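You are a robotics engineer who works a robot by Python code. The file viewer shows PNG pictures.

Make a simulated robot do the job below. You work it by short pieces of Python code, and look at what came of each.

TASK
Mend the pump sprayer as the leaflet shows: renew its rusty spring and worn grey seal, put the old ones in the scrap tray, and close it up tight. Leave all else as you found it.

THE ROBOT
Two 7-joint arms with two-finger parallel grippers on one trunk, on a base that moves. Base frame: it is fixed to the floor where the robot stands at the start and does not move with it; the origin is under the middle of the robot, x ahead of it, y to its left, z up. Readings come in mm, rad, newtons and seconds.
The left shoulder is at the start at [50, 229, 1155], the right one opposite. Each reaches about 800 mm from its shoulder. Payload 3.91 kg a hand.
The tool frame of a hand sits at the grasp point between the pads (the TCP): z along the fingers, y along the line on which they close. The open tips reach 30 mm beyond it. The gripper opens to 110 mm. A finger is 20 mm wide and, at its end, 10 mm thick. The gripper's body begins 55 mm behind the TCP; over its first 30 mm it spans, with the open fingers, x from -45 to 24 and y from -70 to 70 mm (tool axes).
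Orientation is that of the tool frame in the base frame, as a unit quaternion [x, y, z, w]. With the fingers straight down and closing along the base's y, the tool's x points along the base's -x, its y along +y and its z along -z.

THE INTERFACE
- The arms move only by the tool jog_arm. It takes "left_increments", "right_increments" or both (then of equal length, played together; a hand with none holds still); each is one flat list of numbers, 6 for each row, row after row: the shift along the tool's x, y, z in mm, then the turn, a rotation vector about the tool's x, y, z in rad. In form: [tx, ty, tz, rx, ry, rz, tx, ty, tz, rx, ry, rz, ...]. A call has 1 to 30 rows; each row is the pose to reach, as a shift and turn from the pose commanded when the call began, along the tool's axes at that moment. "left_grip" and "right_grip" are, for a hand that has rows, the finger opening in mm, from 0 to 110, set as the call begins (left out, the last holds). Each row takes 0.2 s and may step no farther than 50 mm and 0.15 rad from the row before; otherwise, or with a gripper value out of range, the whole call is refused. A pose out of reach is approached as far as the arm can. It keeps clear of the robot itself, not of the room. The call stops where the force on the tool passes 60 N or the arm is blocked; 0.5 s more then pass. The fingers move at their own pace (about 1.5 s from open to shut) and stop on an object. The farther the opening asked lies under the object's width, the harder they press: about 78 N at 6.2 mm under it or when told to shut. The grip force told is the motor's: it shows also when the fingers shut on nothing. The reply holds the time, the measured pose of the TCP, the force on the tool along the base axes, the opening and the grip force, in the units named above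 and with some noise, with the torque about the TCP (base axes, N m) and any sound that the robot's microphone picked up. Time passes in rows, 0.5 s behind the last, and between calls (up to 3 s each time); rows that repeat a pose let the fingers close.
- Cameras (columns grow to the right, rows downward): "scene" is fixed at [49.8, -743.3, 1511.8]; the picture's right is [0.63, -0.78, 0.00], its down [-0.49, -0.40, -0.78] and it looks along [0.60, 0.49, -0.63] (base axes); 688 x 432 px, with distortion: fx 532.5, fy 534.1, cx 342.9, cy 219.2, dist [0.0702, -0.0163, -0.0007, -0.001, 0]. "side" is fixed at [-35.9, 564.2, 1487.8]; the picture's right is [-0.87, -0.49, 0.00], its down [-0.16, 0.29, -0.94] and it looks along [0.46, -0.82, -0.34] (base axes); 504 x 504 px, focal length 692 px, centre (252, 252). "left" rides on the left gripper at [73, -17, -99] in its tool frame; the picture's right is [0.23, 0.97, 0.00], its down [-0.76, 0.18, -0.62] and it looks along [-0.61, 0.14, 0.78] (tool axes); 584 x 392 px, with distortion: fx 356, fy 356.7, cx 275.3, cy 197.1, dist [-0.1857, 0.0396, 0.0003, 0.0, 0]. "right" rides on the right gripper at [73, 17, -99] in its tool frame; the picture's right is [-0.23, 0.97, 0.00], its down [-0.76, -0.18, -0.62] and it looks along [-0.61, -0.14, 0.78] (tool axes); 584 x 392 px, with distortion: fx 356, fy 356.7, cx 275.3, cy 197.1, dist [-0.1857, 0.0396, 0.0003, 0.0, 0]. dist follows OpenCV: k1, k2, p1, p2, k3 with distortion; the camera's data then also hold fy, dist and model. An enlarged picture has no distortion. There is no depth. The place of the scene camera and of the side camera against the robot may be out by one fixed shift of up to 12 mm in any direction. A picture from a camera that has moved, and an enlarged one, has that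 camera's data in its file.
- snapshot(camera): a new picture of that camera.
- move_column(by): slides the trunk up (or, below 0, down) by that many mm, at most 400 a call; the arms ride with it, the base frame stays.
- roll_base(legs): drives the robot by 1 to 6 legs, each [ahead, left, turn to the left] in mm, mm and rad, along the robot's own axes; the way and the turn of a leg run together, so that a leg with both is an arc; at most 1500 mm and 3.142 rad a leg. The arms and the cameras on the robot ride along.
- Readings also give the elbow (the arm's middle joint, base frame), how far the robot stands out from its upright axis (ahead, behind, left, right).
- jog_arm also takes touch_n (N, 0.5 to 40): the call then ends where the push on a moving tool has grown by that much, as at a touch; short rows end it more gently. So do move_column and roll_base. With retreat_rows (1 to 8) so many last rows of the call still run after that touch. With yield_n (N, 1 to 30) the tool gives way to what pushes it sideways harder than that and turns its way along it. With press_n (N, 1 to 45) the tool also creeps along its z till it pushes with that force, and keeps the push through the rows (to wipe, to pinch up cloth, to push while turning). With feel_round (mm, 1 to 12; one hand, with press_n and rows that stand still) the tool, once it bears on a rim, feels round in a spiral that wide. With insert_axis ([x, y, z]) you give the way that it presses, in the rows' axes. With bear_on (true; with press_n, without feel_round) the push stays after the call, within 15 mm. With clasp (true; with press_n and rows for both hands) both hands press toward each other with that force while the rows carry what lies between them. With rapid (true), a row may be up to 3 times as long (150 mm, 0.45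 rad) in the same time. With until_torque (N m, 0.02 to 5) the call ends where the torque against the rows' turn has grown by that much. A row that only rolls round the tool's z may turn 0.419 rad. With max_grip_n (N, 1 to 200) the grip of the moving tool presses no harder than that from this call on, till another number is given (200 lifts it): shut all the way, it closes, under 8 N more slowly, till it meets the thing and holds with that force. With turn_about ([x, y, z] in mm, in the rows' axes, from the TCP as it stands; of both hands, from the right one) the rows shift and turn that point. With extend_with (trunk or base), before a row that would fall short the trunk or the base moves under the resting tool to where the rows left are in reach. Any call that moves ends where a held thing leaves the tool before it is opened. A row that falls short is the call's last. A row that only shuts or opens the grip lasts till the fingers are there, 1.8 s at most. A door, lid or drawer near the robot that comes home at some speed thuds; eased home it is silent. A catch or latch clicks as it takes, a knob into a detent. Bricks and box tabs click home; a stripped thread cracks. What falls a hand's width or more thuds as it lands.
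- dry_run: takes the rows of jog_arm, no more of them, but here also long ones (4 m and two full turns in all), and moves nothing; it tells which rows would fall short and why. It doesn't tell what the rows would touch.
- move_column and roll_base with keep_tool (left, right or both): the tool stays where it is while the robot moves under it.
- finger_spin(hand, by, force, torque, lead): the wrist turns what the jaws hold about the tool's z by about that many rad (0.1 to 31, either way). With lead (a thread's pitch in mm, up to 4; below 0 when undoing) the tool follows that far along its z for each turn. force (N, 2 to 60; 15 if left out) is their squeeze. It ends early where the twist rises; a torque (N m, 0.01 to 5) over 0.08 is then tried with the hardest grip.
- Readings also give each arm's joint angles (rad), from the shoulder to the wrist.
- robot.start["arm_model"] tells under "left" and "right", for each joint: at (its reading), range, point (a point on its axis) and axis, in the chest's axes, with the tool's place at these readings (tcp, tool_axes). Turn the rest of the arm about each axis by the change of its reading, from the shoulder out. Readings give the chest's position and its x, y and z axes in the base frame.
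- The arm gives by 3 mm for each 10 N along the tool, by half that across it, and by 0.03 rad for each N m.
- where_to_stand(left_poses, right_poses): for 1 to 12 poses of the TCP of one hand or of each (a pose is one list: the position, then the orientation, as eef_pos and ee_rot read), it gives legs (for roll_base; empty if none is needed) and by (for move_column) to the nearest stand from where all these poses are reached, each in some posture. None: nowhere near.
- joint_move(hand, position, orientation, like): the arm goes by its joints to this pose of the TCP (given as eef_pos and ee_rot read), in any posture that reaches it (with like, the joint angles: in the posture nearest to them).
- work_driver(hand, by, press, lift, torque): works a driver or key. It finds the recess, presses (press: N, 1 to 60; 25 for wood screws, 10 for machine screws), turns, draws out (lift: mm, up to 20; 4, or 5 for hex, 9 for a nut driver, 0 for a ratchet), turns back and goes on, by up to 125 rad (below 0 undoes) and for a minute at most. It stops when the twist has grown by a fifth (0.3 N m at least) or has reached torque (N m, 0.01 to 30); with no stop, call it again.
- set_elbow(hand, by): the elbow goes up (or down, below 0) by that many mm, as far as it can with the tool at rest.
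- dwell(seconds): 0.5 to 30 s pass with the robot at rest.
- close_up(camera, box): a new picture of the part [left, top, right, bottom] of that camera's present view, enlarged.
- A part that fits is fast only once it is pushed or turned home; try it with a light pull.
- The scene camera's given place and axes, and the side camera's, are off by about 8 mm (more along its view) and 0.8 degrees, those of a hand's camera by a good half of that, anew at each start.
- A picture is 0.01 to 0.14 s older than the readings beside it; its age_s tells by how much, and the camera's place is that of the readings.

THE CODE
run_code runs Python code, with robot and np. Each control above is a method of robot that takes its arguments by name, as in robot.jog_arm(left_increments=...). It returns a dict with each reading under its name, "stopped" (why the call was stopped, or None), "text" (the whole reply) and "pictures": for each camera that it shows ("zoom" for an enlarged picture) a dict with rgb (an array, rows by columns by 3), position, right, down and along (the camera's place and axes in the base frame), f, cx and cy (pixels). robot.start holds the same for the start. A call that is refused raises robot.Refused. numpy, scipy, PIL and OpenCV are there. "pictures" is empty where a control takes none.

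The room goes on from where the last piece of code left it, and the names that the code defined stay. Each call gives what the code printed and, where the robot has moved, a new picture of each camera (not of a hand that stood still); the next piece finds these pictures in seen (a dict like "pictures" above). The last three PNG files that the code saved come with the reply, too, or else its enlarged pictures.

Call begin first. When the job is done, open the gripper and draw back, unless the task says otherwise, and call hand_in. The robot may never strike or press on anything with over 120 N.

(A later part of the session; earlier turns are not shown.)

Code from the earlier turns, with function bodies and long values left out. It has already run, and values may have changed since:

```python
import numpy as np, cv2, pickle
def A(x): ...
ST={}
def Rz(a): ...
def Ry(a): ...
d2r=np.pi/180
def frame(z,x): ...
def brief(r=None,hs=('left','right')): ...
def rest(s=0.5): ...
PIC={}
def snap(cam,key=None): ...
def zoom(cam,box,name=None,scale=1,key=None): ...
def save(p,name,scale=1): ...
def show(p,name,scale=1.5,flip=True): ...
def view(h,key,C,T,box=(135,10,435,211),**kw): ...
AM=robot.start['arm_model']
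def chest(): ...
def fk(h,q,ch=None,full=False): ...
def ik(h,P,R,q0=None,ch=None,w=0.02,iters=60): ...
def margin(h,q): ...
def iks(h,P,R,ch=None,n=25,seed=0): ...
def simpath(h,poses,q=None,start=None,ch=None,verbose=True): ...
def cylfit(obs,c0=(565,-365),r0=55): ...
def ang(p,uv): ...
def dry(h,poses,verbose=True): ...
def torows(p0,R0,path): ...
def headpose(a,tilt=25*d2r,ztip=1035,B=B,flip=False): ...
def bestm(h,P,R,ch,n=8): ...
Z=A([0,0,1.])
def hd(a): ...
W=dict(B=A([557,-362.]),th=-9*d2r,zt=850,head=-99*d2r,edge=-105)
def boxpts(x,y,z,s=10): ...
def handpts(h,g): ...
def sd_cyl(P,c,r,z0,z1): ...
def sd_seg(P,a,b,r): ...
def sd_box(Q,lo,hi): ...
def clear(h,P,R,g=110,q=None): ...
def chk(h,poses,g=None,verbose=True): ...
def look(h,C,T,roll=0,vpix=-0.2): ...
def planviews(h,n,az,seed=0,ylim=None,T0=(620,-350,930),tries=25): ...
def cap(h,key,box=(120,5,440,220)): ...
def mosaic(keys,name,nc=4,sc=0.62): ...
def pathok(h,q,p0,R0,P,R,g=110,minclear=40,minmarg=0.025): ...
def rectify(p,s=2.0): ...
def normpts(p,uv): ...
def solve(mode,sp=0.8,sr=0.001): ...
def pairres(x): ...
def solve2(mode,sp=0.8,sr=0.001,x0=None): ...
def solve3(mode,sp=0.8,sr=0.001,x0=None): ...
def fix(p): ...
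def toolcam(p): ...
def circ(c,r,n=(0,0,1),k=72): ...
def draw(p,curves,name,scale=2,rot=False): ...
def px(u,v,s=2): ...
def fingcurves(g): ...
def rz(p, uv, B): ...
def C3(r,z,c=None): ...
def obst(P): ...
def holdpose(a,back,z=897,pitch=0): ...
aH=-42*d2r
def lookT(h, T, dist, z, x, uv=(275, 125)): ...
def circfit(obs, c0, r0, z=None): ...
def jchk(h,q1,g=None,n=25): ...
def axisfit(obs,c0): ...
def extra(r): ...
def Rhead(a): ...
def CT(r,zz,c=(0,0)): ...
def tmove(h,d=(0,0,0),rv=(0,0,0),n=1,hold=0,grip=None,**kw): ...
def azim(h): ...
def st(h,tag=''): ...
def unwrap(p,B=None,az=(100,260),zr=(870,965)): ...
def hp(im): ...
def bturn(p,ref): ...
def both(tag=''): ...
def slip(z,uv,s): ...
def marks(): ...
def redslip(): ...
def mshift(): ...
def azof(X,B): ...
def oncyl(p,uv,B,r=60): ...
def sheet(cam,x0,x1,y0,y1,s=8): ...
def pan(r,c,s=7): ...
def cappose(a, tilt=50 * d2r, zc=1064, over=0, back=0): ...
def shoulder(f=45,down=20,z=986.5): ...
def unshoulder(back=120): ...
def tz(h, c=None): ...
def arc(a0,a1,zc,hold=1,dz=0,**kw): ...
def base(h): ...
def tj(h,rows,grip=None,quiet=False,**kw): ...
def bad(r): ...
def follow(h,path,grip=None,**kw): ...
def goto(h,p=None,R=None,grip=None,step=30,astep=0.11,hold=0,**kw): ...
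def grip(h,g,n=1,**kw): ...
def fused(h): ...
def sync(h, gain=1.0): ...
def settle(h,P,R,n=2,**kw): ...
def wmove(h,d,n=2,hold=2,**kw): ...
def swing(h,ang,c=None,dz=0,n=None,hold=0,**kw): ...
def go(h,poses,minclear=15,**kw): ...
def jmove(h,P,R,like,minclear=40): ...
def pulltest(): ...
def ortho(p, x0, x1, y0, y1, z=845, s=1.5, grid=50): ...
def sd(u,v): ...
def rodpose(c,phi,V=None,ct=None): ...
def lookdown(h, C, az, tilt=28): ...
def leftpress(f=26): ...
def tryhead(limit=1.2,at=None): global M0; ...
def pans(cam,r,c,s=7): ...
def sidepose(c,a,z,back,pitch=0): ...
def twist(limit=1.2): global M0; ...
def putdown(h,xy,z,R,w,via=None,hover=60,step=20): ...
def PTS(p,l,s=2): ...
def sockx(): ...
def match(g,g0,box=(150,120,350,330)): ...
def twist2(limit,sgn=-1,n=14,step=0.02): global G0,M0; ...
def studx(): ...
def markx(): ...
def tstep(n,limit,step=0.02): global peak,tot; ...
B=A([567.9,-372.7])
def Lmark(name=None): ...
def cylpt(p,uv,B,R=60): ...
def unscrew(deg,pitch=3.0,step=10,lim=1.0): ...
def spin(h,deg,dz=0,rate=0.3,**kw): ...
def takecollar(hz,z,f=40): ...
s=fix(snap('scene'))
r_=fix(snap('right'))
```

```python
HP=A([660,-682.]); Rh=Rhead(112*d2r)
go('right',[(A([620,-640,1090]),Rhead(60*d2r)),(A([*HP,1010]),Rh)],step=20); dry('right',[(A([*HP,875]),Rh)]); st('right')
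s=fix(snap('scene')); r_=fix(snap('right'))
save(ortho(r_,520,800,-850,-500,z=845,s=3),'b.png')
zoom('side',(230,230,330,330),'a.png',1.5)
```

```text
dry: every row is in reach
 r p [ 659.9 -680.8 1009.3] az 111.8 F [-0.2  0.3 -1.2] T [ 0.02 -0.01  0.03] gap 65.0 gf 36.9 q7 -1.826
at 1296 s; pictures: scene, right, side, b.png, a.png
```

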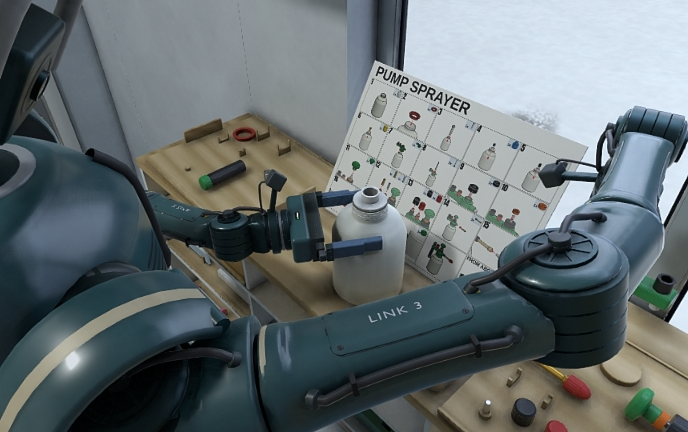

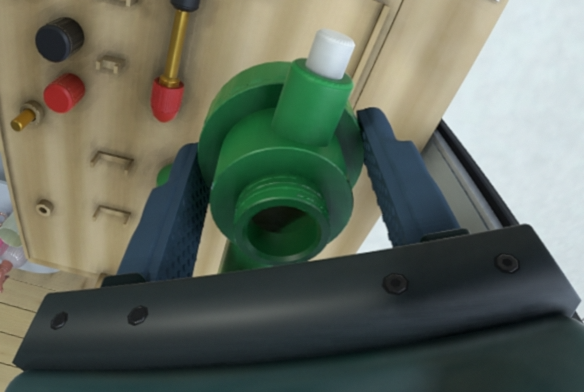

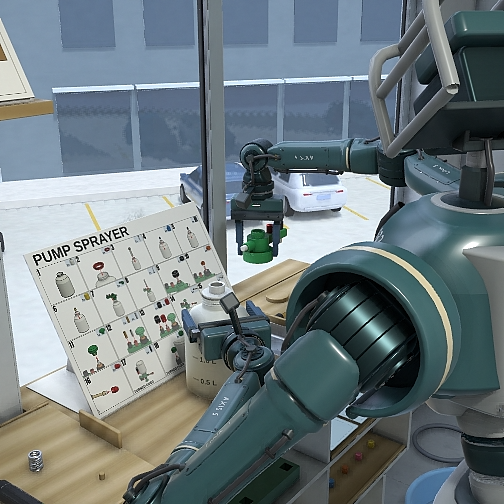

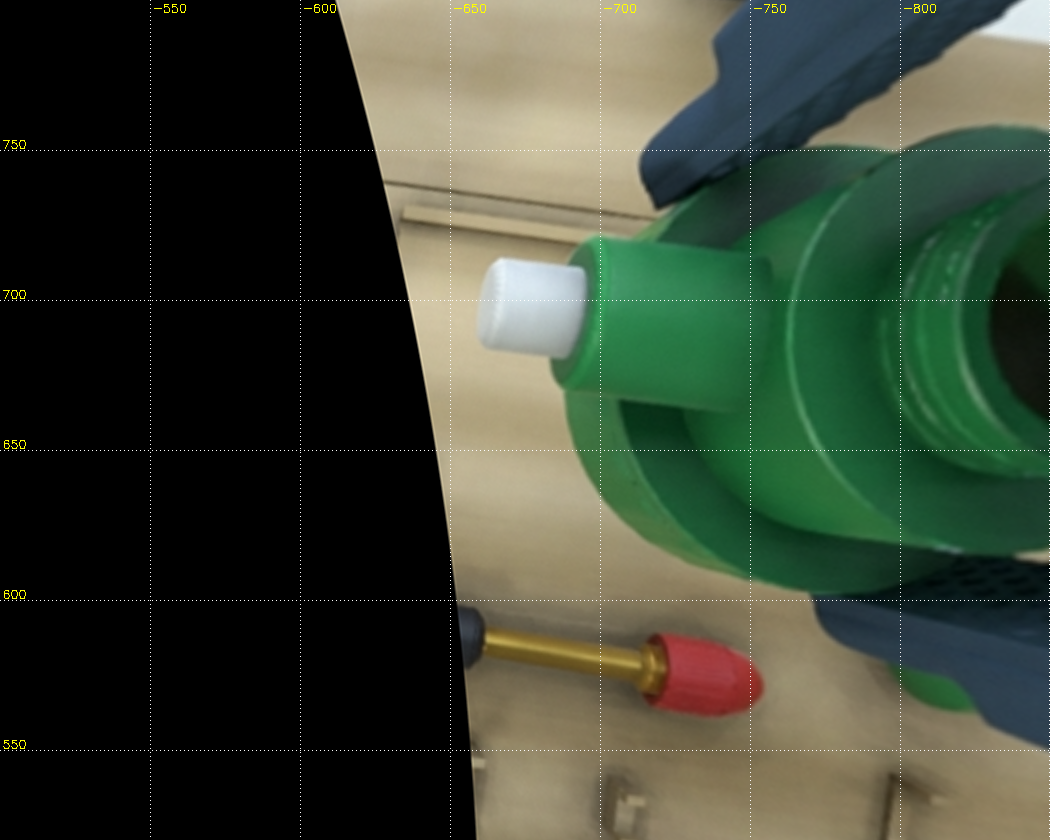

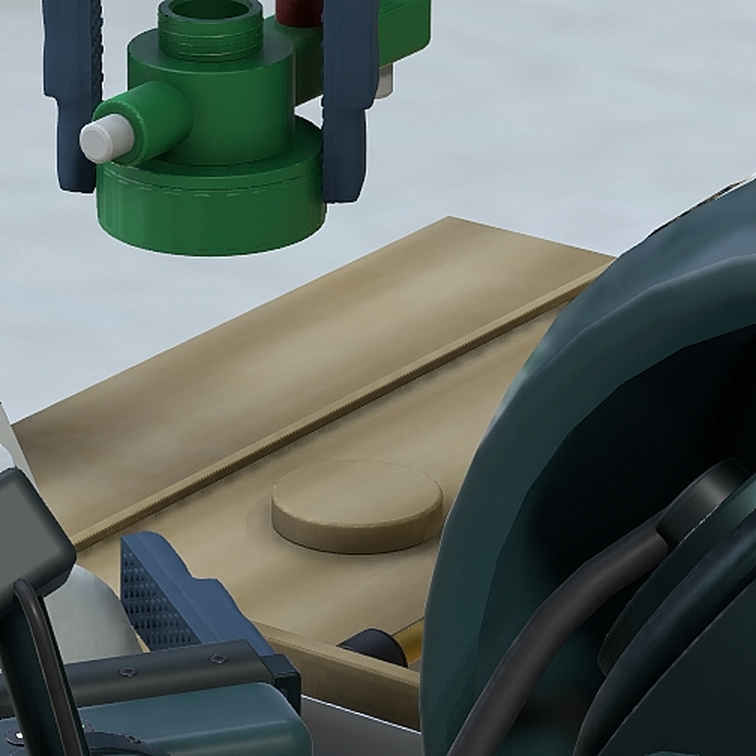

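```python
HP=A([660,-686.])
go('right',[(A([*HP,930]),Rh)],minclear=5,step=20); settle('right',A([*HP,903]),Rh,step=10,n=1)
r=goto('right',A([*HP,876]),None,step=1.2,touch_n=2.5,quiet=True); rest(); st('right',str(r['stopped'])[:20]); HEADPUT=fused('right'); print(HEADPUT[0])
zoom('side',(230,255,330,355),'a.png',1.5)
```

```text
stopped in row 19 (r r p [ 659.4 -686.8  884.1] az 112.3 F [-0.3 -0.8  1.9] T [ 0.07 -0.07  0.04] gap 65.0 gf 36.8 q7 -1.868
[ 659.33 -686.46  884.13]
at 1304 s; pictures: scene, right, side, a.png
```

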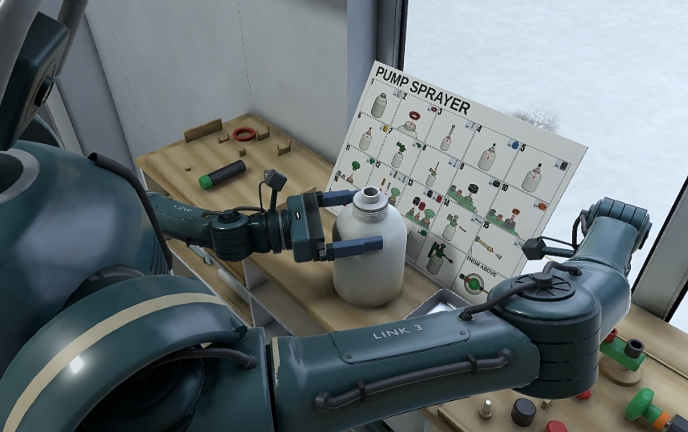

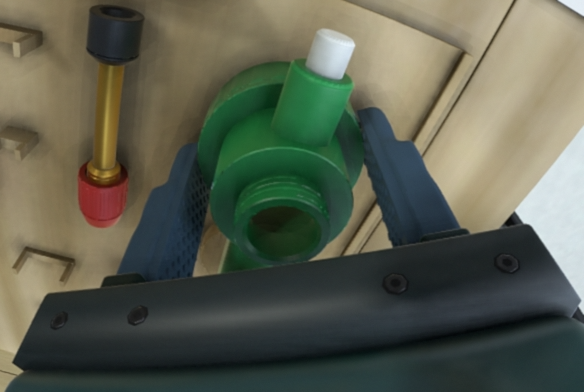

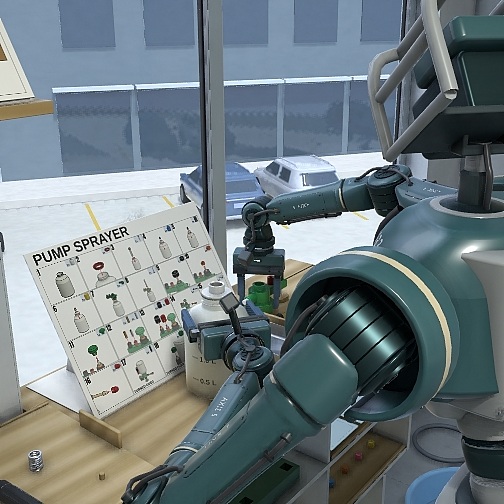

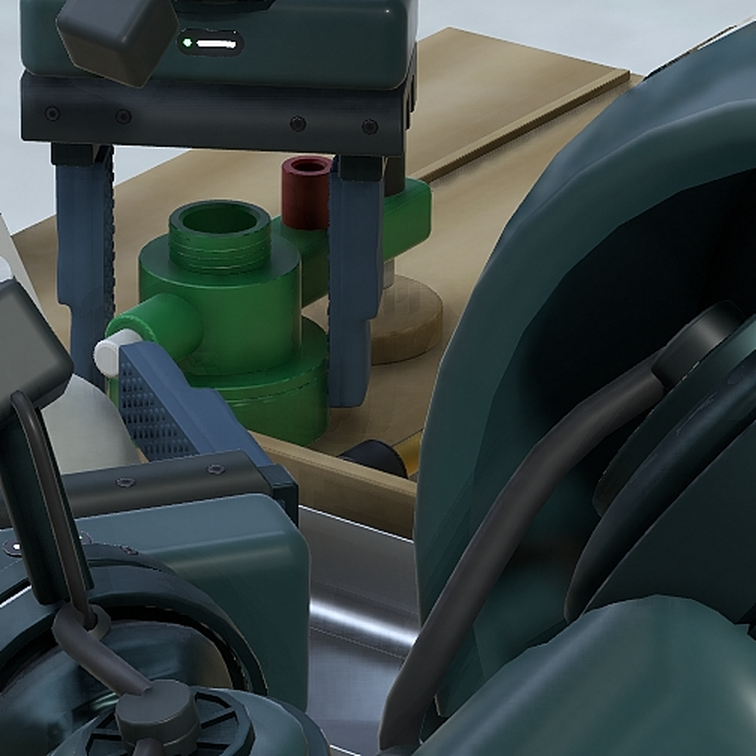

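```python
grip('right',69,n=5,max_grip_n=6); grip('right',78,n=3); snap('right','headput'); wmove('right',(0,0,80),n=8,hold=1); sync('right')
zoom('side',(230,255,330,355),'b.png',1)
go('right',[(A([640,-660,1050]),Rhead(100*d2r)),(A([580,-500,1130]),Rhead(40*d2r)),(A([*B,1130]),Rhead(0))],step=35,grip=50,max_grip_n=200)
settle('right',A([*B,1095]),Rhead(0),step=12)
p=zoom('right',(180,30,380,164),'a.png',2,key='bar1')
```

```text
at 1317 s; pictures: scene, right, side, b.png, a.png
```

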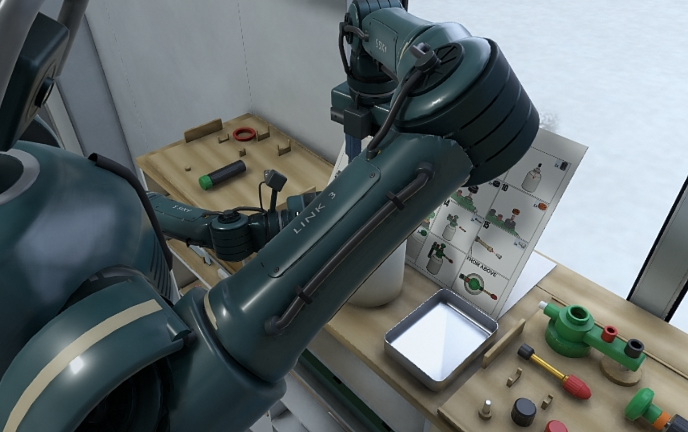

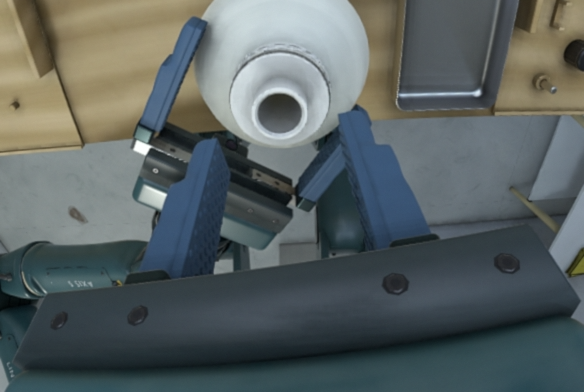

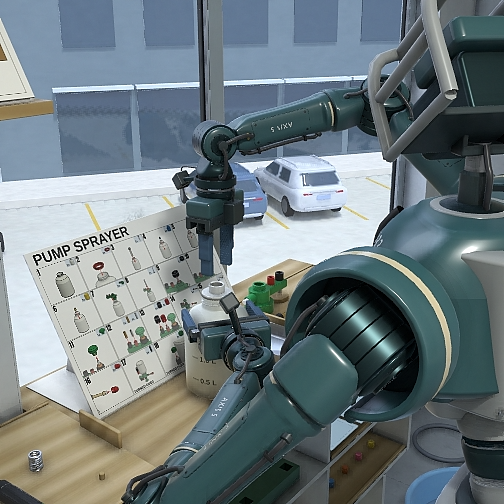

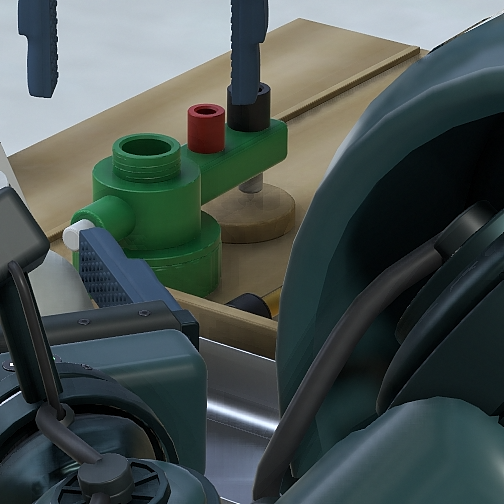

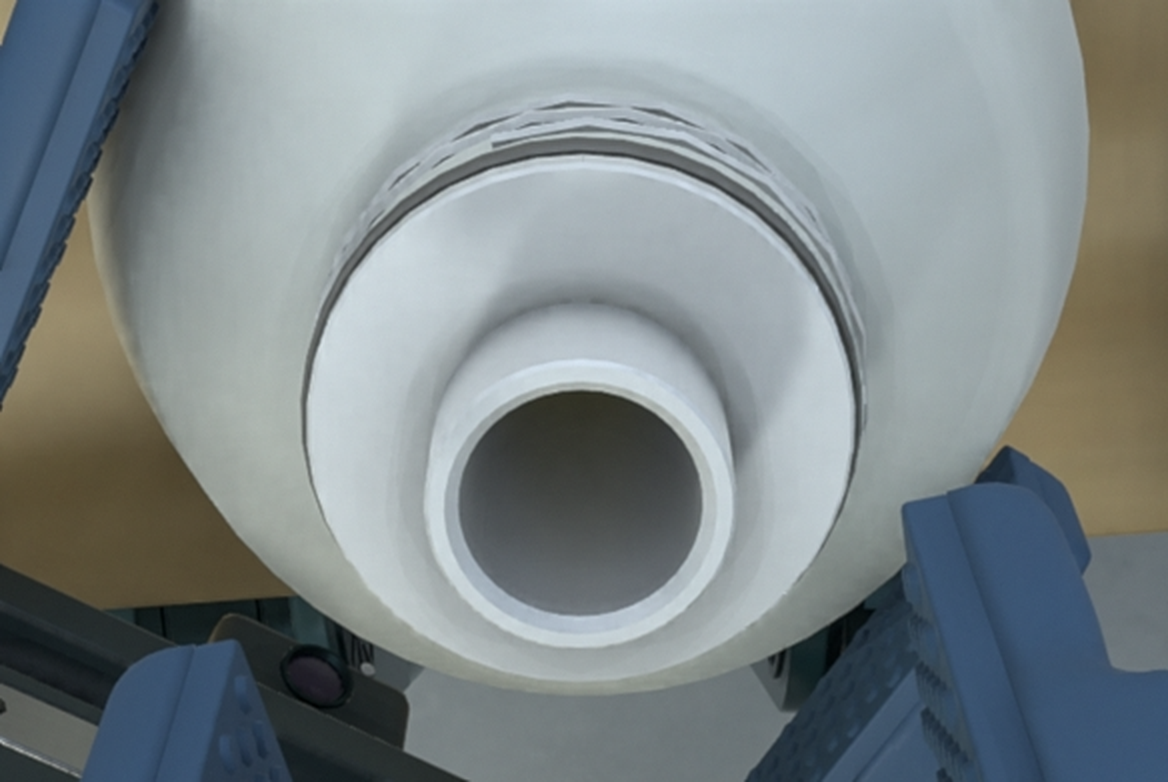

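```python
f=fix(PIC['bar1']); s=fix(PIC['openS']); l=fix(PIC['openLz'])
mouth=PTS(f,[(425,505),(736,505),(581,358),(581,648),(470,402),(691,402),(470,606),(691,606)])
ms=PTS(s,[(271,277),(423,277),(347,246),(347,306),(294,255),(400,255)],1.5)
ml=PTS(l,[(904,76),(860,88),(760,76),(660,45),(590,12),(880,48)])
print('mouth R+S',circfit(mouth+ms,(568,-372,1040),14.5))
print('mouth R+L',circfit(mouth+ml,(568,-372,1040),14.5))
fl=PTS(f,[(307,430),(856,430),(581,154),(387,235),(775,235)])
fll=PTS(l,[(308,160),(400,250),(550,325),(700,365),(850,373),(992,325),(400,105)])
print('flange top',circfit(fl+fll,(568,-372,1026),26.5))
for nm,pp in (('flange bottom',[(400,283),(550,355),(700,394),(850,405)]),('seal bottom',[(400,335),(550,407),(700,445),(850,456)])):
    print(nm,[np.round(cylpt(l,px(*u),B,27.0)[1],1) for u in pp])
```

```text
mouth R+S (array([ 568.55, -372.55,   14.08, 1037.76]), array([-0.11, -0.19,  0.02, -0.14, -0.06, -0.17, -0.09, -0.09, -0.44,  0.1 ,  0.57,  0.56,  0.29, -0.25]))
mouth R+L (array([ 567.85, -372.71,   14.32, 1037.05]), array([ 0.03, -0.65,  0.15, -0.61,  0.19, -0.31, -0.25, -0.69, -0.5 , -0.13,  1.75,  0.77, -1.42,  1.67]))
flange top (array([ 568.12, -372.25,   26.64, 1022.64]), array([-0.65, -0.13,  0.23, -0.31, -0.14, -0.7 , -0.5 ,  1.21,  1.07, -0.99, -0.13,  1.04]))
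flange bottom [np.float64(1020.9), np.float64(1020.5), np.float64(1020.6), np.float64(1021.1)]
seal bottom [np.float64(1017.7), np.float64(1017.3), np.float64(1017.3), np.float64(1017.5)]
at 1317 s; pictures: none, as the robot has not moved
```

```python
B=A([568.3,-372.5]); W['B']=B; W['neckz']=1023
BL=A([33.,0,10])   # mouth centre in the left tool frame
def barrelL(M,th,az=-45):
    # th: 0 upright, 90 level (mouth toward az-90), more = mouth down
    R=frame(hd(az*d2r),Z)@Rz(th*d2r); return A(M)-R@BL,R
def stopR(M,th,d,az=-45,k=1.0):
    ax=barrelL(M,th,az)[1][:,0]; z=-barrelL(M,90+(th-90)*k,az)[1][:,0]; R=frame(z,Z)
    return A(M)+ax*d-z*30,R
MH=A([537,-527,1115.]); MT=A([520,-560,1060.])
qL=A(ST['left_joint angles']); 
print('left'); ok,qL=simpath('left',[holdpose(aH,120,z=1000),(A([470,-330,1080]),barrelL(MH,0)[1]),(barrelL(MH,0)[0]-hd(-45*d2r)*70,barrelL(MH,0)[1]),barrelL(MH,0),barrelL(MT+Z*30,45),barrelL(MT,90),barrelL(MT,130)])
print('right'); ok,qR=simpath('right',[(A([*B,1250]),Rhead(-45*d2r)),(MH+Z*17,Rhead(-45*d2r)),(MH+Z*70,Rhead(-45*d2r)),(A([480,-660,1150]),Rhead(45*d2r)),stopR(MT,90,80),stopR(MT,90,12),stopR(MT,130,12)])
```

```text
left
  sim [ 479. -292. 1000.] err 0.0 marg 0.06 [ 0.47  0.79 -1.24  2.45 -0.7  -0.87 -1.83] el [329. 132. 957.] wr [ 338. -165. 1000.]
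  sim [ 470. -330. 1080.] err 16.0 marg 0.03 [ 1.29  0.63 -1.73  2.48 -0.42 -1.24 -1.55] el [ 461.   72. 1084.] wr [ 347. -206. 1071.]
  sim [ 480. -470. 1082.] err 0.0 marg 0.04 [ 1.3   0.16 -1.65  2.13 -0.28 -1.34 -1.61] el [ 487.  -71. 1077.] wr [ 346. -336. 1082.]
  sim [ 530. -520. 1082.] err 0.0 marg 0.47 [ 1.33  0.07 -1.62  1.86 -0.25 -1.16 -1.58] el [ 487.  -99. 1086.] wr [ 396. -386. 1082.]
  sim [ 529. -536. 1067.] err 0.0 marg 0.37 [ 1.57 -0.03 -1.87  1.79 -0.18 -1.21 -2.04] el [ 490. -131. 1155.] wr [ 395. -402. 1067.]
  sim [ 536. -530. 1060.] err 0.0 marg 0.27 [ 1.82 -0.13 -2.11  1.79 -0.08 -1.24 -2.5 ] el [ 475. -156. 1227.] wr [ 402. -395. 1060.]
  sim [ 531. -535. 1081.] err 0.0 marg 0.07 [ 2.09 -0.28 -2.24  1.8   0.08 -1.22 -2.93] el [ 431. -194. 1297.] wr [ 396. -401. 1081.]
right
  sim [ 568. -372. 1250.] err 0.0 marg 0.30 [ 2.4   0.09 -2.04  1.07 -0.69  1.71  1.48] el [ 333. -550. 1384.] wr [ 568. -372. 1440.]
  sim [ 537. -527. 1132.] err 0.0 marg 0.34 [ 2.4   0.57 -2.23  1.63 -0.91  1.44  1.42] el [ 286. -691. 1350.] wr [ 537. -527. 1322.]
  sim [ 537. -527. 1185.] err 0.0 marg 0.36 [ 2.46  0.55 -2.19  1.53 -0.85  1.56  1.37] el [ 279. -681. 1365.] wr [ 537. -527. 1375.]
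  sim [ 480. -660. 1150.] err 0.0 marg 0.28 [ 2.39  1.02 -2.07  1.72 -1.14  1.73 -0.31] el [ 210. -780. 1284.] wr [ 480. -660. 1340.]
  sim [ 442. -638. 1060.] err 0.0 marg 0.03 [ 2.46  2.06 -2.54  2.1  -0.48  0.72 -1.45] el [   8. -774. 1044.] wr [ 308. -772. 1060.]
  sim [ 490. -590. 1060.] err 0.0 marg 0.03 [ 2.19  1.61 -2.53  2.12  0.39  0.47 -2.22] el [  83. -817. 1147.] wr [ 356. -724. 1060.]
  sim [ 497. -583. 1033.] err 0.0 marg 0.03 [ 0.94  1.21 -1.66  1.8   0.98  1.3  -2.96] el [ 179. -804. 1084.] wr [ 394. -686.  911.]
at 1317 s; pictures: none, as the robot has not moved
```

```python
print(A(AM['left']['range']).T); print(A(AM['right']['range']).T)
def best(h,PR,n=14):
    o=iks(h,*PR,n=n); return o
for az in (-45,-25,-5):
  for M in ([520,-560,1060.],[560,-520,1080.],[600,-480,1120.]):
    M=A(M); print('az',az,M)
    for nm,h,PR in (('L90','left',barrelL(M,90,az)),('L130','left',barrelL(M,130,az)),('Rpre','right',stopR(M,90,60,az)),('R90','right',stopR(M,90,12,az)),('R130h','right',stopR(M,130,12,az,0.5))):
        o=best(h,PR)
        print('   ',nm,[(round(x[0],2),x[1].round(1).tolist()) for x in o[:2]])
```

```text
[[-1.15 -0.4  -2.57  0.03 -2.86 -2.01 -3.  ]
 [ 2.97  2.57  2.57  2.51  2.86  2.01  3.  ]]
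[[-1.15 -0.4  -2.57  0.03 -2.86 -2.01 -3.  ]
 [ 2.97  2.57  2.57  2.51  2.86  2.01  3.  ]]
az -45 [ 520. -560. 1060.]
    L90 [(np.float64(0.33), [1.7, -0.1, -2.0, 1.8, -0.2, -1.2, -2.7]), (np.float64(0.28), [1.8, -0.1, -2.1, 1.8, -0.1, -1.2, -2.5])]
    L130 [(np.float64(0.32), [0.8, -0.1, -1.2, 1.8, -0.4, -1.0, 1.8]), (np.float64(0.09), [0.4, -0.3, -0.9, 1.8, 2.8, 0.8, -1.9])]
    Rpre [(np.float64(0.4), [-0.6, 1.1, 0.5, 2.1, -0.5, 0.7, -1.5]), (np.float64(0.4), [0.1, 0.3, 0.7, 2.1, -1.4, 1.5, -0.8])]
    R90 [(np.float64(0.4), [-0.3, 1.1, 0.2, 2.1, -0.6, 0.5, -1.3]), (np.float64(0.4), [0.1, 0.4, 0.4, 2.1, -1.4, 1.2, -0.8])]
    R130h [(np.float64(0.54), [-0.2, 0.8, 0.0, 2.0, -0.3, 0.7, -1.8]), (np.float64(0.51), [0.0, 0.1, 0.5, 2.0, -1.2, 1.3, -1.2])]
az -45 [ 560. -520. 1080.]
    L90 [(np.float64(0.45), [1.8, 0.1, -2.1, 1.8, -0.2, -1.1, -2.6]), (np.float64(0.4), [1.8, 0.1, -2.0, 1.8, -0.2, -1.1, -2.6])]
    L130 [(np.float64(0.32), [0.7, -0.1, -0.9, 1.9, -0.2, -0.9, 1.5]), (np.float64(0.03), [2.1, -0.1, -2.2, 1.9, -0.0, -1.1, -3.0])]
    Rpre [(np.float64(0.38), [-0.8, 1.5, 0.5, 2.1, 0.3, 0.4, -2.1]), (np.float64(0.38), [-0.2, 1.7, -0.2, 2.1, 0.7, 0.5, -2.4])]
    R90 [(np.float64(0.4), [1.0, 1.4, -1.3, 2.1, 0.4, 0.3, -2.2]), (np.float64(0.4), [0.7, 1.4, -0.9, 2.1, 0.2, 0.3, -2.0])]
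    R130h [(np.float64(0.53), [0.0, 0.8, -0.2, 2.0, -0.4, 0.5, -1.8]), (np.float64(0.49), [0.3, 1.2, -0.6, 2.0, 0.5, 0.5, -2.5])]
az -45 [ 600. -480. 1120.]
    L90 [(np.float64(0.47), [1.9, 0.2, -2.1, 1.9, -0.1, -1.0, -2.5]), (np.float64(0.45), [1.9, 0.2, -2.1, 1.9, -0.1, -1.0, -2.5])]
    L130 [(np.float64(0.05), [2.2, 0.1, -2.3, 1.9, -0.1, -1.0, -3.0]), (np.float64(0.03), [0.5, -0.4, -0.5, 1.9, 0.1, -0.9, 0.8])]
    Rpre [(np.float64(0.38), [1.5, 1.4, -1.7, 2.1, 0.4, 0.3, -2.0]), (np.float64(0.38), [1.0, 1.4, -1.1, 2.1, -0.0, 0.2, -1.7])]
    R90 [(np.float64(0.44), [1.5, 1.3, -1.6, 2.1, 0.6, 0.2, -2.3]), (np.float64(0.44), [1.9, 1.2, -2.1, 2.1, -2.0, -0.3, 0.4])]
    R130h [(np.float64(0.54), [0.3, 0.8, -0.4, 2.0, -0.5, 0.3, -1.6]), (np.float64(0.54), [1.5, 1.2, -1.9, 2.0, -1.9, -0.7, 0.1])]
az -25 [ 520. -560. 1060.]
    L90 [(np.float64(0.18), [1.6, -0.2, -1.9, 1.7, -0.0, -1.6, -2.8]), (np.float64(0.03), [0.4, -0.4, -1.0, 1.7, 2.2, 1.0, -0.8])]
    L130 [(np.float64(0.16), [1.6, -0.2, -1.9, 1.7, 0.0, -1.6, 2.7]), (np.float64(0.03), [1.8, -0.3, -2.0, 1.7, 0.2, -1.6, 3.0])]
    Rpre [(np.float64(0.78), [0.1, 1.3, -0.1, 1.7, -0.3, 1.1, -1.6]), (np.float64(0.3), [0.3, 0.4, 0.5, 1.7, -1.2, 1.7, -0.9])]
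    R90 [(np.float64(0.72), [0.2, 1.2, -0.3, 1.8, -0.4, 1.0, -1.5]), (np.float64(0.41), [0.3, 0.4, 0.4, 1.8, -1.2, 1.6, -0.9])]
    R130h [(np.float64(0.82), [0.3, 1.1, -0.6, 1.7, 0.1, 1.1, -2.0]), (np.float64(0.82), [0.1, 1.0, -0.2, 1.7, -0.2, 1.1, -1.8])]
az -25 [ 560. -520. 1080.]
    L90 [(np.float64(0.21), [1.7, -0.1, -1.9, 1.8, 0.0, -1.5, -2.8]), (np.float64(0.08), [2.1, -0.3, -2.2, 1.8, -2.8, 1.5, 0.8])]
    L130 [(np.float64(0.23), [1.7, -0.1, -1.9, 1.8, 0.1, -1.5, 2.8]), (np.float64(0.07), [2.1, -0.2, -2.1, 1.8, -2.8, 1.5, 0.0])]
    Rpre [(np.float64(0.77), [0.4, 1.2, -0.3, 1.7, -0.4, 1.0, -1.4]), (np.float64(0.48), [0.4, 0.5, 0.3, 1.7, -1.2, 1.5, -0.9])]
    R90 [(np.float64(0.73), [0.7, 1.2, -0.8, 1.8, -0.3, 0.8, -1.5]), (np.float64(0.73), [0.5, 1.1, -0.5, 1.8, -0.6, 0.9, -1.3])]
    R130h [(np.float64(0.83), [0.6, 1.1, -0.8, 1.7, 0.1, 0.9, -2.0]), (np.float64(0.83), [0.3, 0.9, -0.4, 1.7, -0.3, 1.0, -1.7])]
az -25 [ 600. -480. 1120.]
    L90 [(np.float64(0.24), [1.8, 0.1, -1.9, 1.9, 0.1, -1.4, -2.8]), (np.float64(0.09), [2.3, -0.2, -2.3, 1.9, -2.8, 1.3, 0.9])]
    L130 [(np.float64(0.45), [1.6, 0.1, -1.7, 1.9, 0.0, -1.4, 2.6]), (np.float64(0.23), [0.7, -0.2, -0.9, 1.9, -0.5, -1.2, 1.6])]
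    Rpre [(np.float64(0.79), [1.1, 1.2, -1.1, 1.7, -0.2, 0.8, -1.5]), (np.float64(0.79), [0.7, 1.0, -0.5, 1.7, -0.6, 0.9, -1.2])]
    R90 [(np.float64(0.77), [1.2, 1.1, -1.3, 1.7, -0.2, 0.7, -1.5]), (np.float64(0.77), [0.8, 0.9, -0.6, 1.7, -0.7, 0.8, -1.1])]
    R130h [(np.float64(0.85), [0.8, 1.0, -0.9, 1.7, 0.1, 0.8, -1.9]), (np.float64(0.85), [0.6, 0.8, -0.5, 1.7, -0.4, 0.8, -1.6])]
az -5 [ 520. -560. 1060.]
    L90 []
    L130 []
    Rpre [(np.float64(0.43), [0.8, 1.1, -0.7, 1.3, -0.4, 1.6, -1.5]), (np.float64(0.4), [0.7, 1.0, -0.5, 1.3, -0.4, 1.6, -1.5])]
    R90 [(np.float64(0.62), [1.0, 1.2, -1.1, 1.5, -0.2, 1.4, -1.7]), (np.float64(0.56), [0.7, 1.0, -0.6, 1.5, -0.5, 1.5, -1.5])]
    R130h [(np.float64(0.51), [0.5, 0.9, -0.5, 1.4, -0.2, 1.5, -1.6]), (np.float64(0.14), [0.5, 0.3, 0.3, 1.4, 2.2, -1.9, 2.0])]
az -5 [ 560. -520. 1080.]
    L90 [(np.float64(0.06), [1.5, -0.2, -1.8, 1.6, -0.0, -1.9, -2.9]), (np.float64(0.03), [0.6, -0.4, -1.1, 1.6, 2.1, 1.4, -0.6])]
    L130 [(np.float64(0.11), [1.6, -0.3, -1.7, 1.6, 0.0, -1.9, 2.6]), (np.float64(0.04), [1.9, -0.4, -2.0, 1.6, 0.5, -1.8, 3.0])]
    Rpre [(np.float64(0.57), [1.3, 1.1, -1.5, 1.3, -0.0, 1.4, -1.7]), (np.float64(0.49), [0.8, 0.9, -0.7, 1.3, -0.5, 1.5, -1.4])]
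    R90 [(np.float64(0.68), [1.6, 1.0, -1.9, 1.4, 0.1, 1.3, -1.9]), (np.float64(0.63), [0.8, 0.9, -0.7, 1.4, -0.5, 1.4, -1.4])]
    R130h [(np.float64(0.61), [0.7, 0.8, -0.6, 1.3, -0.2, 1.4, -1.6]), (np.float64(0.61), [0.7, 0.8, -0.6, 1.3, -0.3, 1.4, -1.6])]
az -5 [ 600. -480. 1120.]
    L90 [(np.float64(0.03), [0.6, -0.4, -0.9, 1.7, 2.2, 1.3, -0.8]), (np.float64(0.03), [1.6, -0.1, -1.7, 1.7, 0.1, -1.8, -3.0])]
    L130 [(np.float64(0.19), [1.5, -0.1, -1.5, 1.7, -0.1, -1.8, 2.4]), (np.float64(0.04), [2.0, -0.2, -2.0, 1.7, 0.5, -1.7, 3.0])]
    Rpre [(np.float64(0.65), [1.5, 1.0, -1.6, 1.2, 0.0, 1.4, -1.7]), (np.float64(0.57), [1.0, 0.8, -0.7, 1.2, -0.5, 1.4, -1.3])]
    R90 [(np.float64(0.7), [1.0, 0.8, -0.8, 1.3, -0.5, 1.3, -1.3]), (np.float64(0.65), [1.7, 0.9, -1.9, 1.3, 0.2, 1.2, -1.8])]
    R130h [(np.float64(0.73), [0.9, 0.8, -0.9, 1.3, -0.1, 1.3, -1.6]), (np.float64(0.71), [0.8, 0.7, -0.7, 1.3, -0.3, 1.3, -1.5])]
at 1317 s; pictures: none, as the robot has not moved
```

```python
Rb=Rhead(-35*d2r)
settle('right',A([*B,1085]),Rb,grip=42,step=12)
r=goto('right',A([*B,1055]),Rb,step=3,touch_n=2); rest(); st('right')
grip('right',0,n=7,max_grip_n=12); grip('right',0,n=3,max_grip_n=35); rest(); both(); BARREL_SEAT=fused('right'); print(BARREL_SEAT[0])
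for i in range(4):
    wmove('right',(0,0,2.5),n=1,hold=2); st('right')
    if ST['right_force'][2]<-8: break
zoom('side',(180,255,260,335),'a.png',1.5)
```

```text
r p [ 567.5 -371.3 1055.8] az -35.2 F [-0.1 -0.4  0. ] T [0.02 0.01 0.05] gap 41.7 gf 0.1 q7 1.485
 r p [ 567.5 -372.  1055.9] az -35.0 F [0.1 0.1 0.1] T [0.   0.01 0.05] gap 26.6 gf 29.9 q7 1.487
      left F [ 0.  -1.   3.4] T [-0.04 -0.08 -0.01] 106.1 28.4 [ 550.2 -357.8  984.8]
[ 567.66 -371.45 1055.71]
 r p [ 567.6 -371.4 1057.5] az -35.0 F [-0.7  0.4  0.1] T [ 0.02 -0.01  0.  ] gap 26.6 gf 30.6 q7 1.487
 r p [ 568.6 -369.4 1060. ] az -35.0 F [-0.5 -0.2 -0.5] T [0.   0.01 0.03] gap 26.6 gf 30.2 q7 1.484
 r p [ 568.2 -371.2 1063.8] az -35.0 F [ 0.4  0.4 -0.6] T [0.   0.01 0.  ] gap 26.6 gf 30.2 q7 1.48
 r p [ 567.9 -372.3 1066.1] az -35.0 F [ 0.5 -0.1 -0.9] T [0.   0.   0.01] gap 26.6 gf 30.8 q7 1.48
at 1330 s; pictures: scene, right, side, a.png
```

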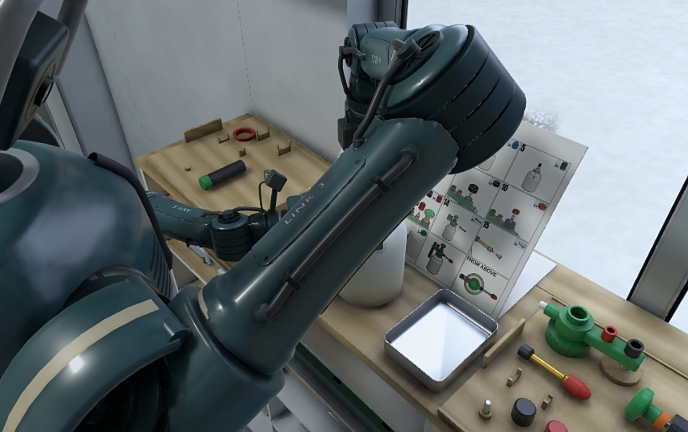

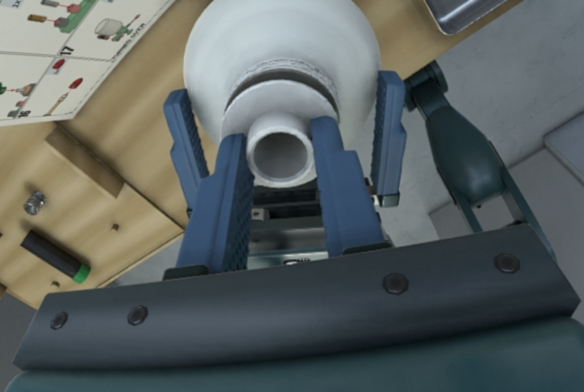

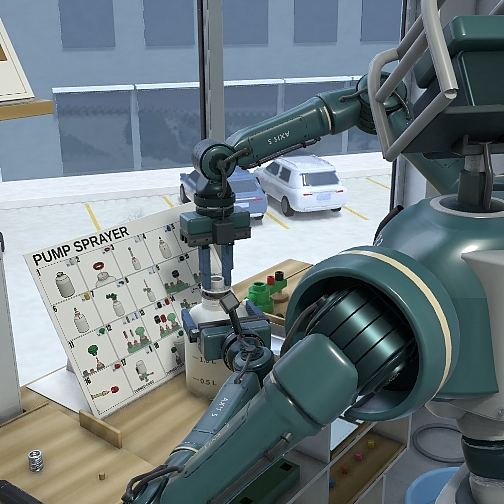

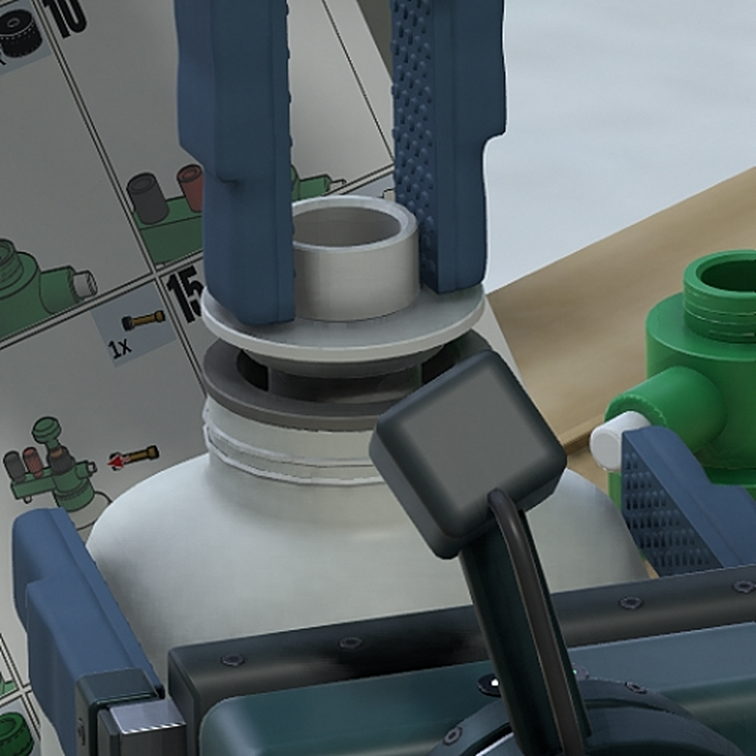

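```python
unshoulder(110); sync('left'); st('left')
print(dry('right',[(A([*B,1250]),Rb)]))
r=goto('right',A([*B,1150]),Rb,step=4,touch_n=3); st('right')
r=goto('right',A([*B,1245]),Rb,step=5,touch_n=3); st('right')
zoom('side',(150,170,300,320),'a.png',2,key='barS'); snap('left','barL'); brief()
```

```text
l p [ 488.2 -297.3  998.5] az 137.1 F [-0.4  0.6 -0.8] T [0.01 0.02 0.03] gap 110.0 gf 0.0 q7 -1.798
dry: every row is in reach
True
 r p [ 568.1 -370.6 1150.3] az -35.0 F [-0.4  0.2 -1.1] T [0.   0.04 0.  ] gap 26.6 gf 30.9 q7 1.412
 r p [ 568.5 -370.8 1245.7] az -35.0 F [ 0.1  0.5 -0.7] T [0.01 0.04 0.02] gap 26.6 gf 30.4 q7 1.326
left p [ 488.1 -297.2  998.5] z [0.74, -0.671, 0.031] x [-0.024, 0.02, 1.0] F [ 0.5 -0.3  0.4] T [ 0.03 -0.02 -0.01] gap 110.0 gf 0.0 q [ 0.46  0.76 -1.23  2.4  -0.74 -0.83 -1.8 ] el [330. 127. 954.]
right p [ 568.5 -370.8 1245.7] z [-0.003, -0.001, -1.0] x [0.819, -0.574, -0.001] F [ 0.1  0.5 -0.7] T [0.01 0.04 0.02] gap 26.6 gf 30.4 q [ 2.38  0.1  -2.    1.09 -0.73  1.71  1.33] el [ 339. -557. 1378.]
t 1343.6 stopped None chest [ 106.1 -274.  1161.1] ["right joints allow a turn about the tool's z of: [1.92, -4.538]"]
at 1344 s; pictures: scene, right, left, side, a.png
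```

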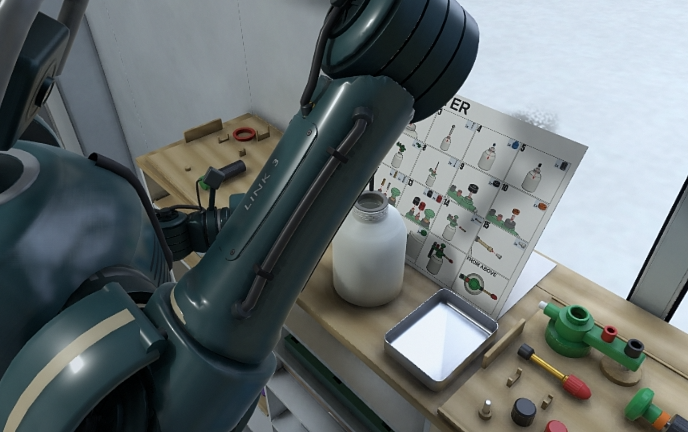

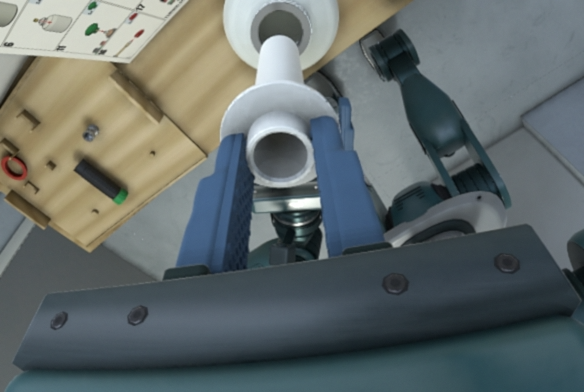

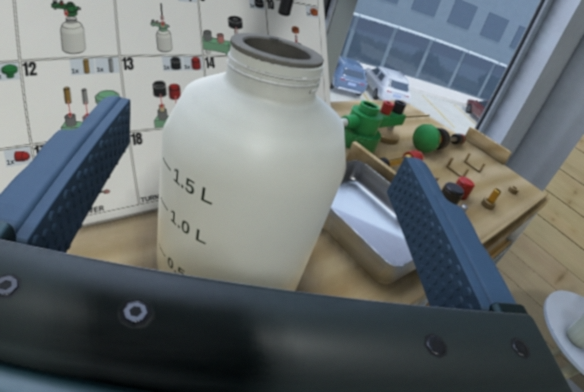

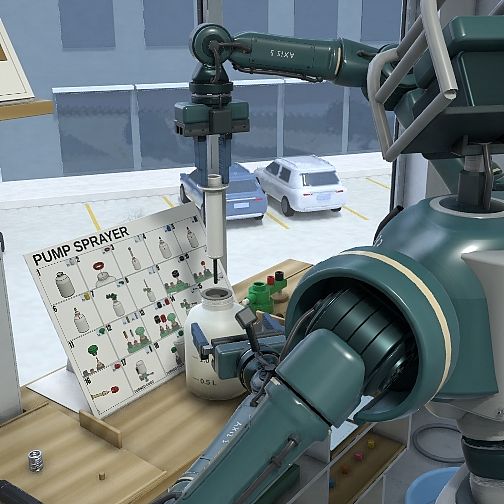

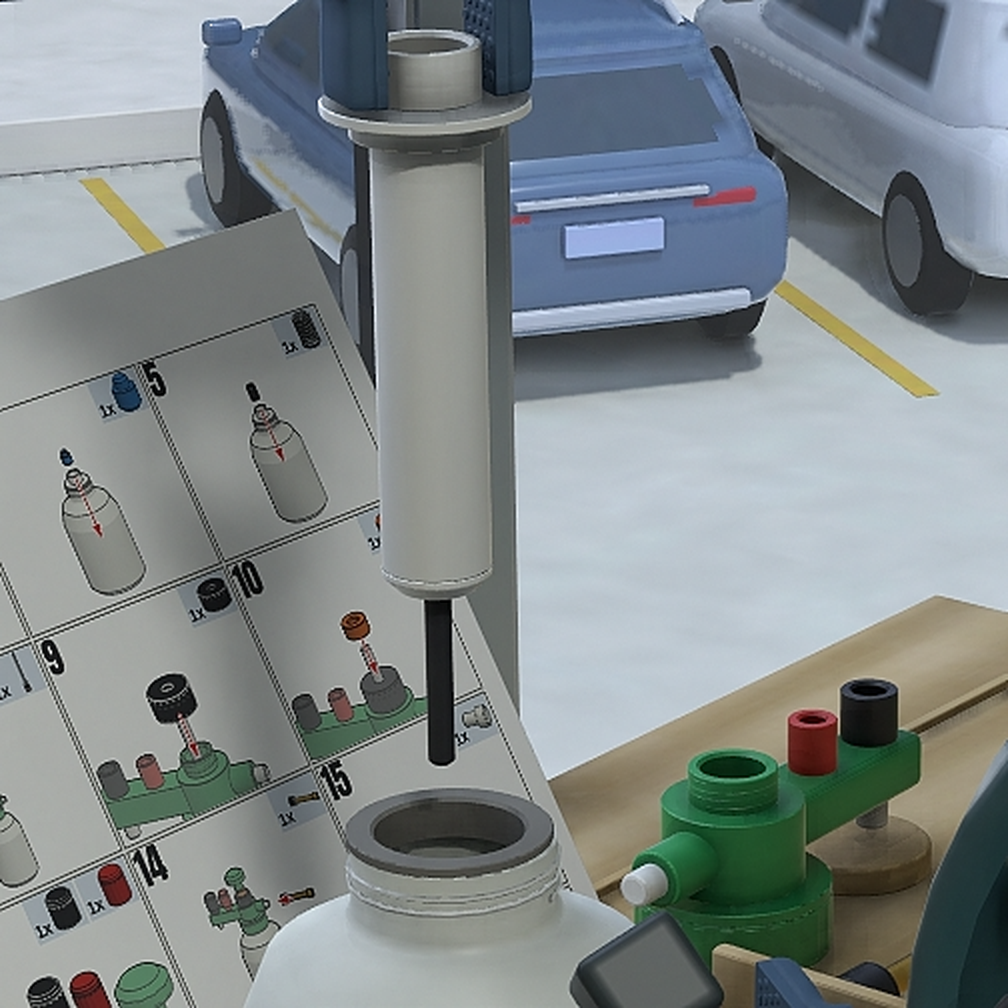

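```python
BL=A([-38.,0,10]); AZ=-35
def barrelL(M,th,az=None):
    az=AZ if az is None else az
    R=frame(hd(az*d2r),-Z)@Rz(th*d2r); return A(M)-R@BL,R
def baxis(th,az=None): return -barrelL([0,0,0],th,az)[1][:,0]
def stopR(M,th,d,k=1.0):
    ax=baxis(th); z=-baxis(90+(th-90)*k); R=frame(z,Z)
    return A(M)+ax*d-z*30,R
print(baxis(0),baxis(90),baxis(130))
MH=A([555,-520,1125.])
go('right',[(A([*B,1256]),Rb),(A([MH[0],MH[1],1250]),Rb)],step=15); settle('right',MH+Z*18,Rb,step=15,n=1)
Rup=frame(hd(AZ*d2r),Z); P1=A([490,-400,1130.])
path=[(A([485,-350,1050]),Rup),(P1,Rup),(P1,Rup@Rz(-np.pi/2)),(P1,Rup@Rz(-np.pi)),(barrelL(MH,0)[0]-hd(AZ*d2r)*85,barrelL(MH,0)[1])]
chk('left',path); dry('left',path+[barrelL(MH,0),barrelL(MH,60),barrelL(MH-Z*30,130)])
```

```text
[-0. -0.  1.] [-0.57 -0.82  0.  ] [-0.44 -0.63 -0.64]
  chk [ 485. -350. 1050.] clear 28 fing/bottle ikerr 0 [ 0.6   0.43 -1.25  2.41 -0.57 -1.22 -2.08]
  chk [ 490. -400. 1130.] clear 38 fing/neck ikerr 0 [ 0.8   0.14 -1.15  2.33 -0.37 -1.43 -2.25]
  chk [ 490. -400. 1130.] clear 49 fing/neck ikerr 0 [ 0.26 -0.21 -0.86  2.33 -0.45 -1.16 -1.3 ]
  chk [ 490. -400. 1130.] clear 56 fing/neck ikerr 0 [ 0.08 -0.37 -0.8   2.33 -0.44 -1.05  0.02]
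  chk [ 477. -466. 1087.] clear 62 fing/neck ikerr 0 [ 0.03 -0.37 -0.93  2.11 -0.67 -0.87  0.25]
dry: every row is in reach
at 1350 s; pictures: scene, right, side
```

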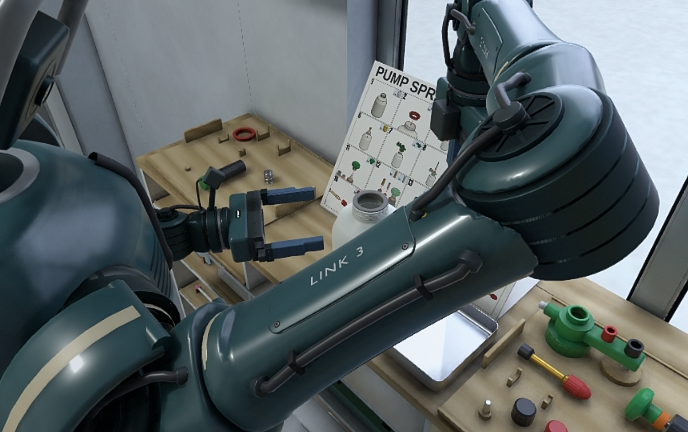

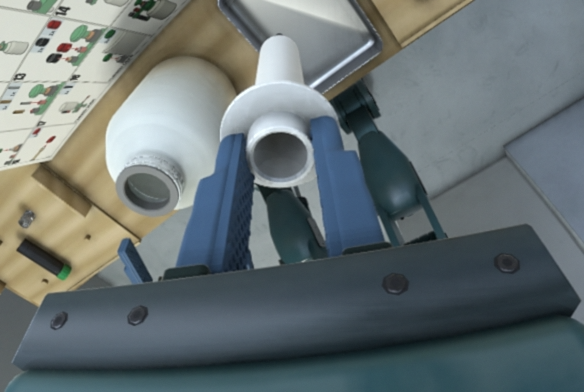

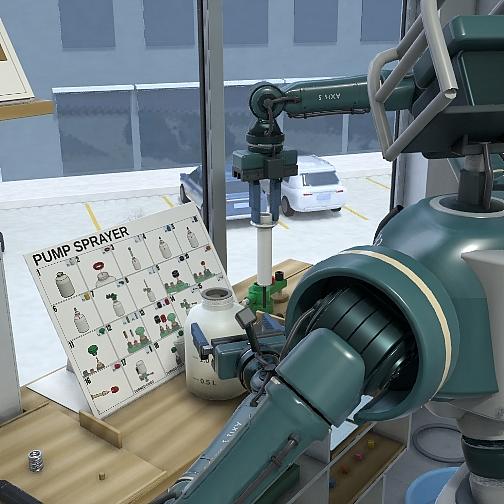

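```python
go('left',[(A([480,-300,1040]),Rup)]+path,step=25,grip=60,max_grip_n=200)
settle('left',barrelL(MH,0)[0]-hd(AZ*d2r)*55,barrelL(MH,0)[1],step=12); brief()
p=snap('left','ho1'); t=toolcam(p)
Pl,Rl=fused('left'); Pr,Rr=fused('right'); Mw=Pr+Rr@A([0,0,18]); print('mouth in left frame',Rl.T@(Mw-Pl), Rl.T@Rr[:,2])
f=fix(p); draw(f,[circ(Mw,14.3),circ(Mw-Z*15,26.6),circ(Mw-Z*50,14.3),circ(Mw-Z*100,14.3)],'a.png',2)
```

```text
left p [ 503.5 -482.7 1085.2] z [0.818, -0.575, -0.006] x [-0.005, 0.004, -1.0] F [-0.2  0.1 -0.1] T [-0.02  0.   -0.02] gap 60.4 gf 0.1 q [ 0.48 -0.16 -1.06  2.   -0.61 -1.1   0.7 ] el [ 326. -140.  897.]
right p [ 554.6 -520.1 1142.9] z [-0.003, -0.001, -1.0] x [0.819, -0.574, -0.001] F [ 0.   0.  -0.4] T [-0.02  0.    0.02] gap 26.6 gf 30.3 q [ 2.35  0.54 -2.16  1.54 -0.92  1.49  1.23] el [ 302. -682. 1346.]
t 1365.0 stopped None chest [ 105.8 -273.6 1161.9] ["left joints allow a turn about the tool's z of: [5.236, 0.0]"]
mouth in left frame [-39.06  -0.56  63.35] [ 1. -0.  0.]
at 1365 s; pictures: scene, left, side, a.png
```

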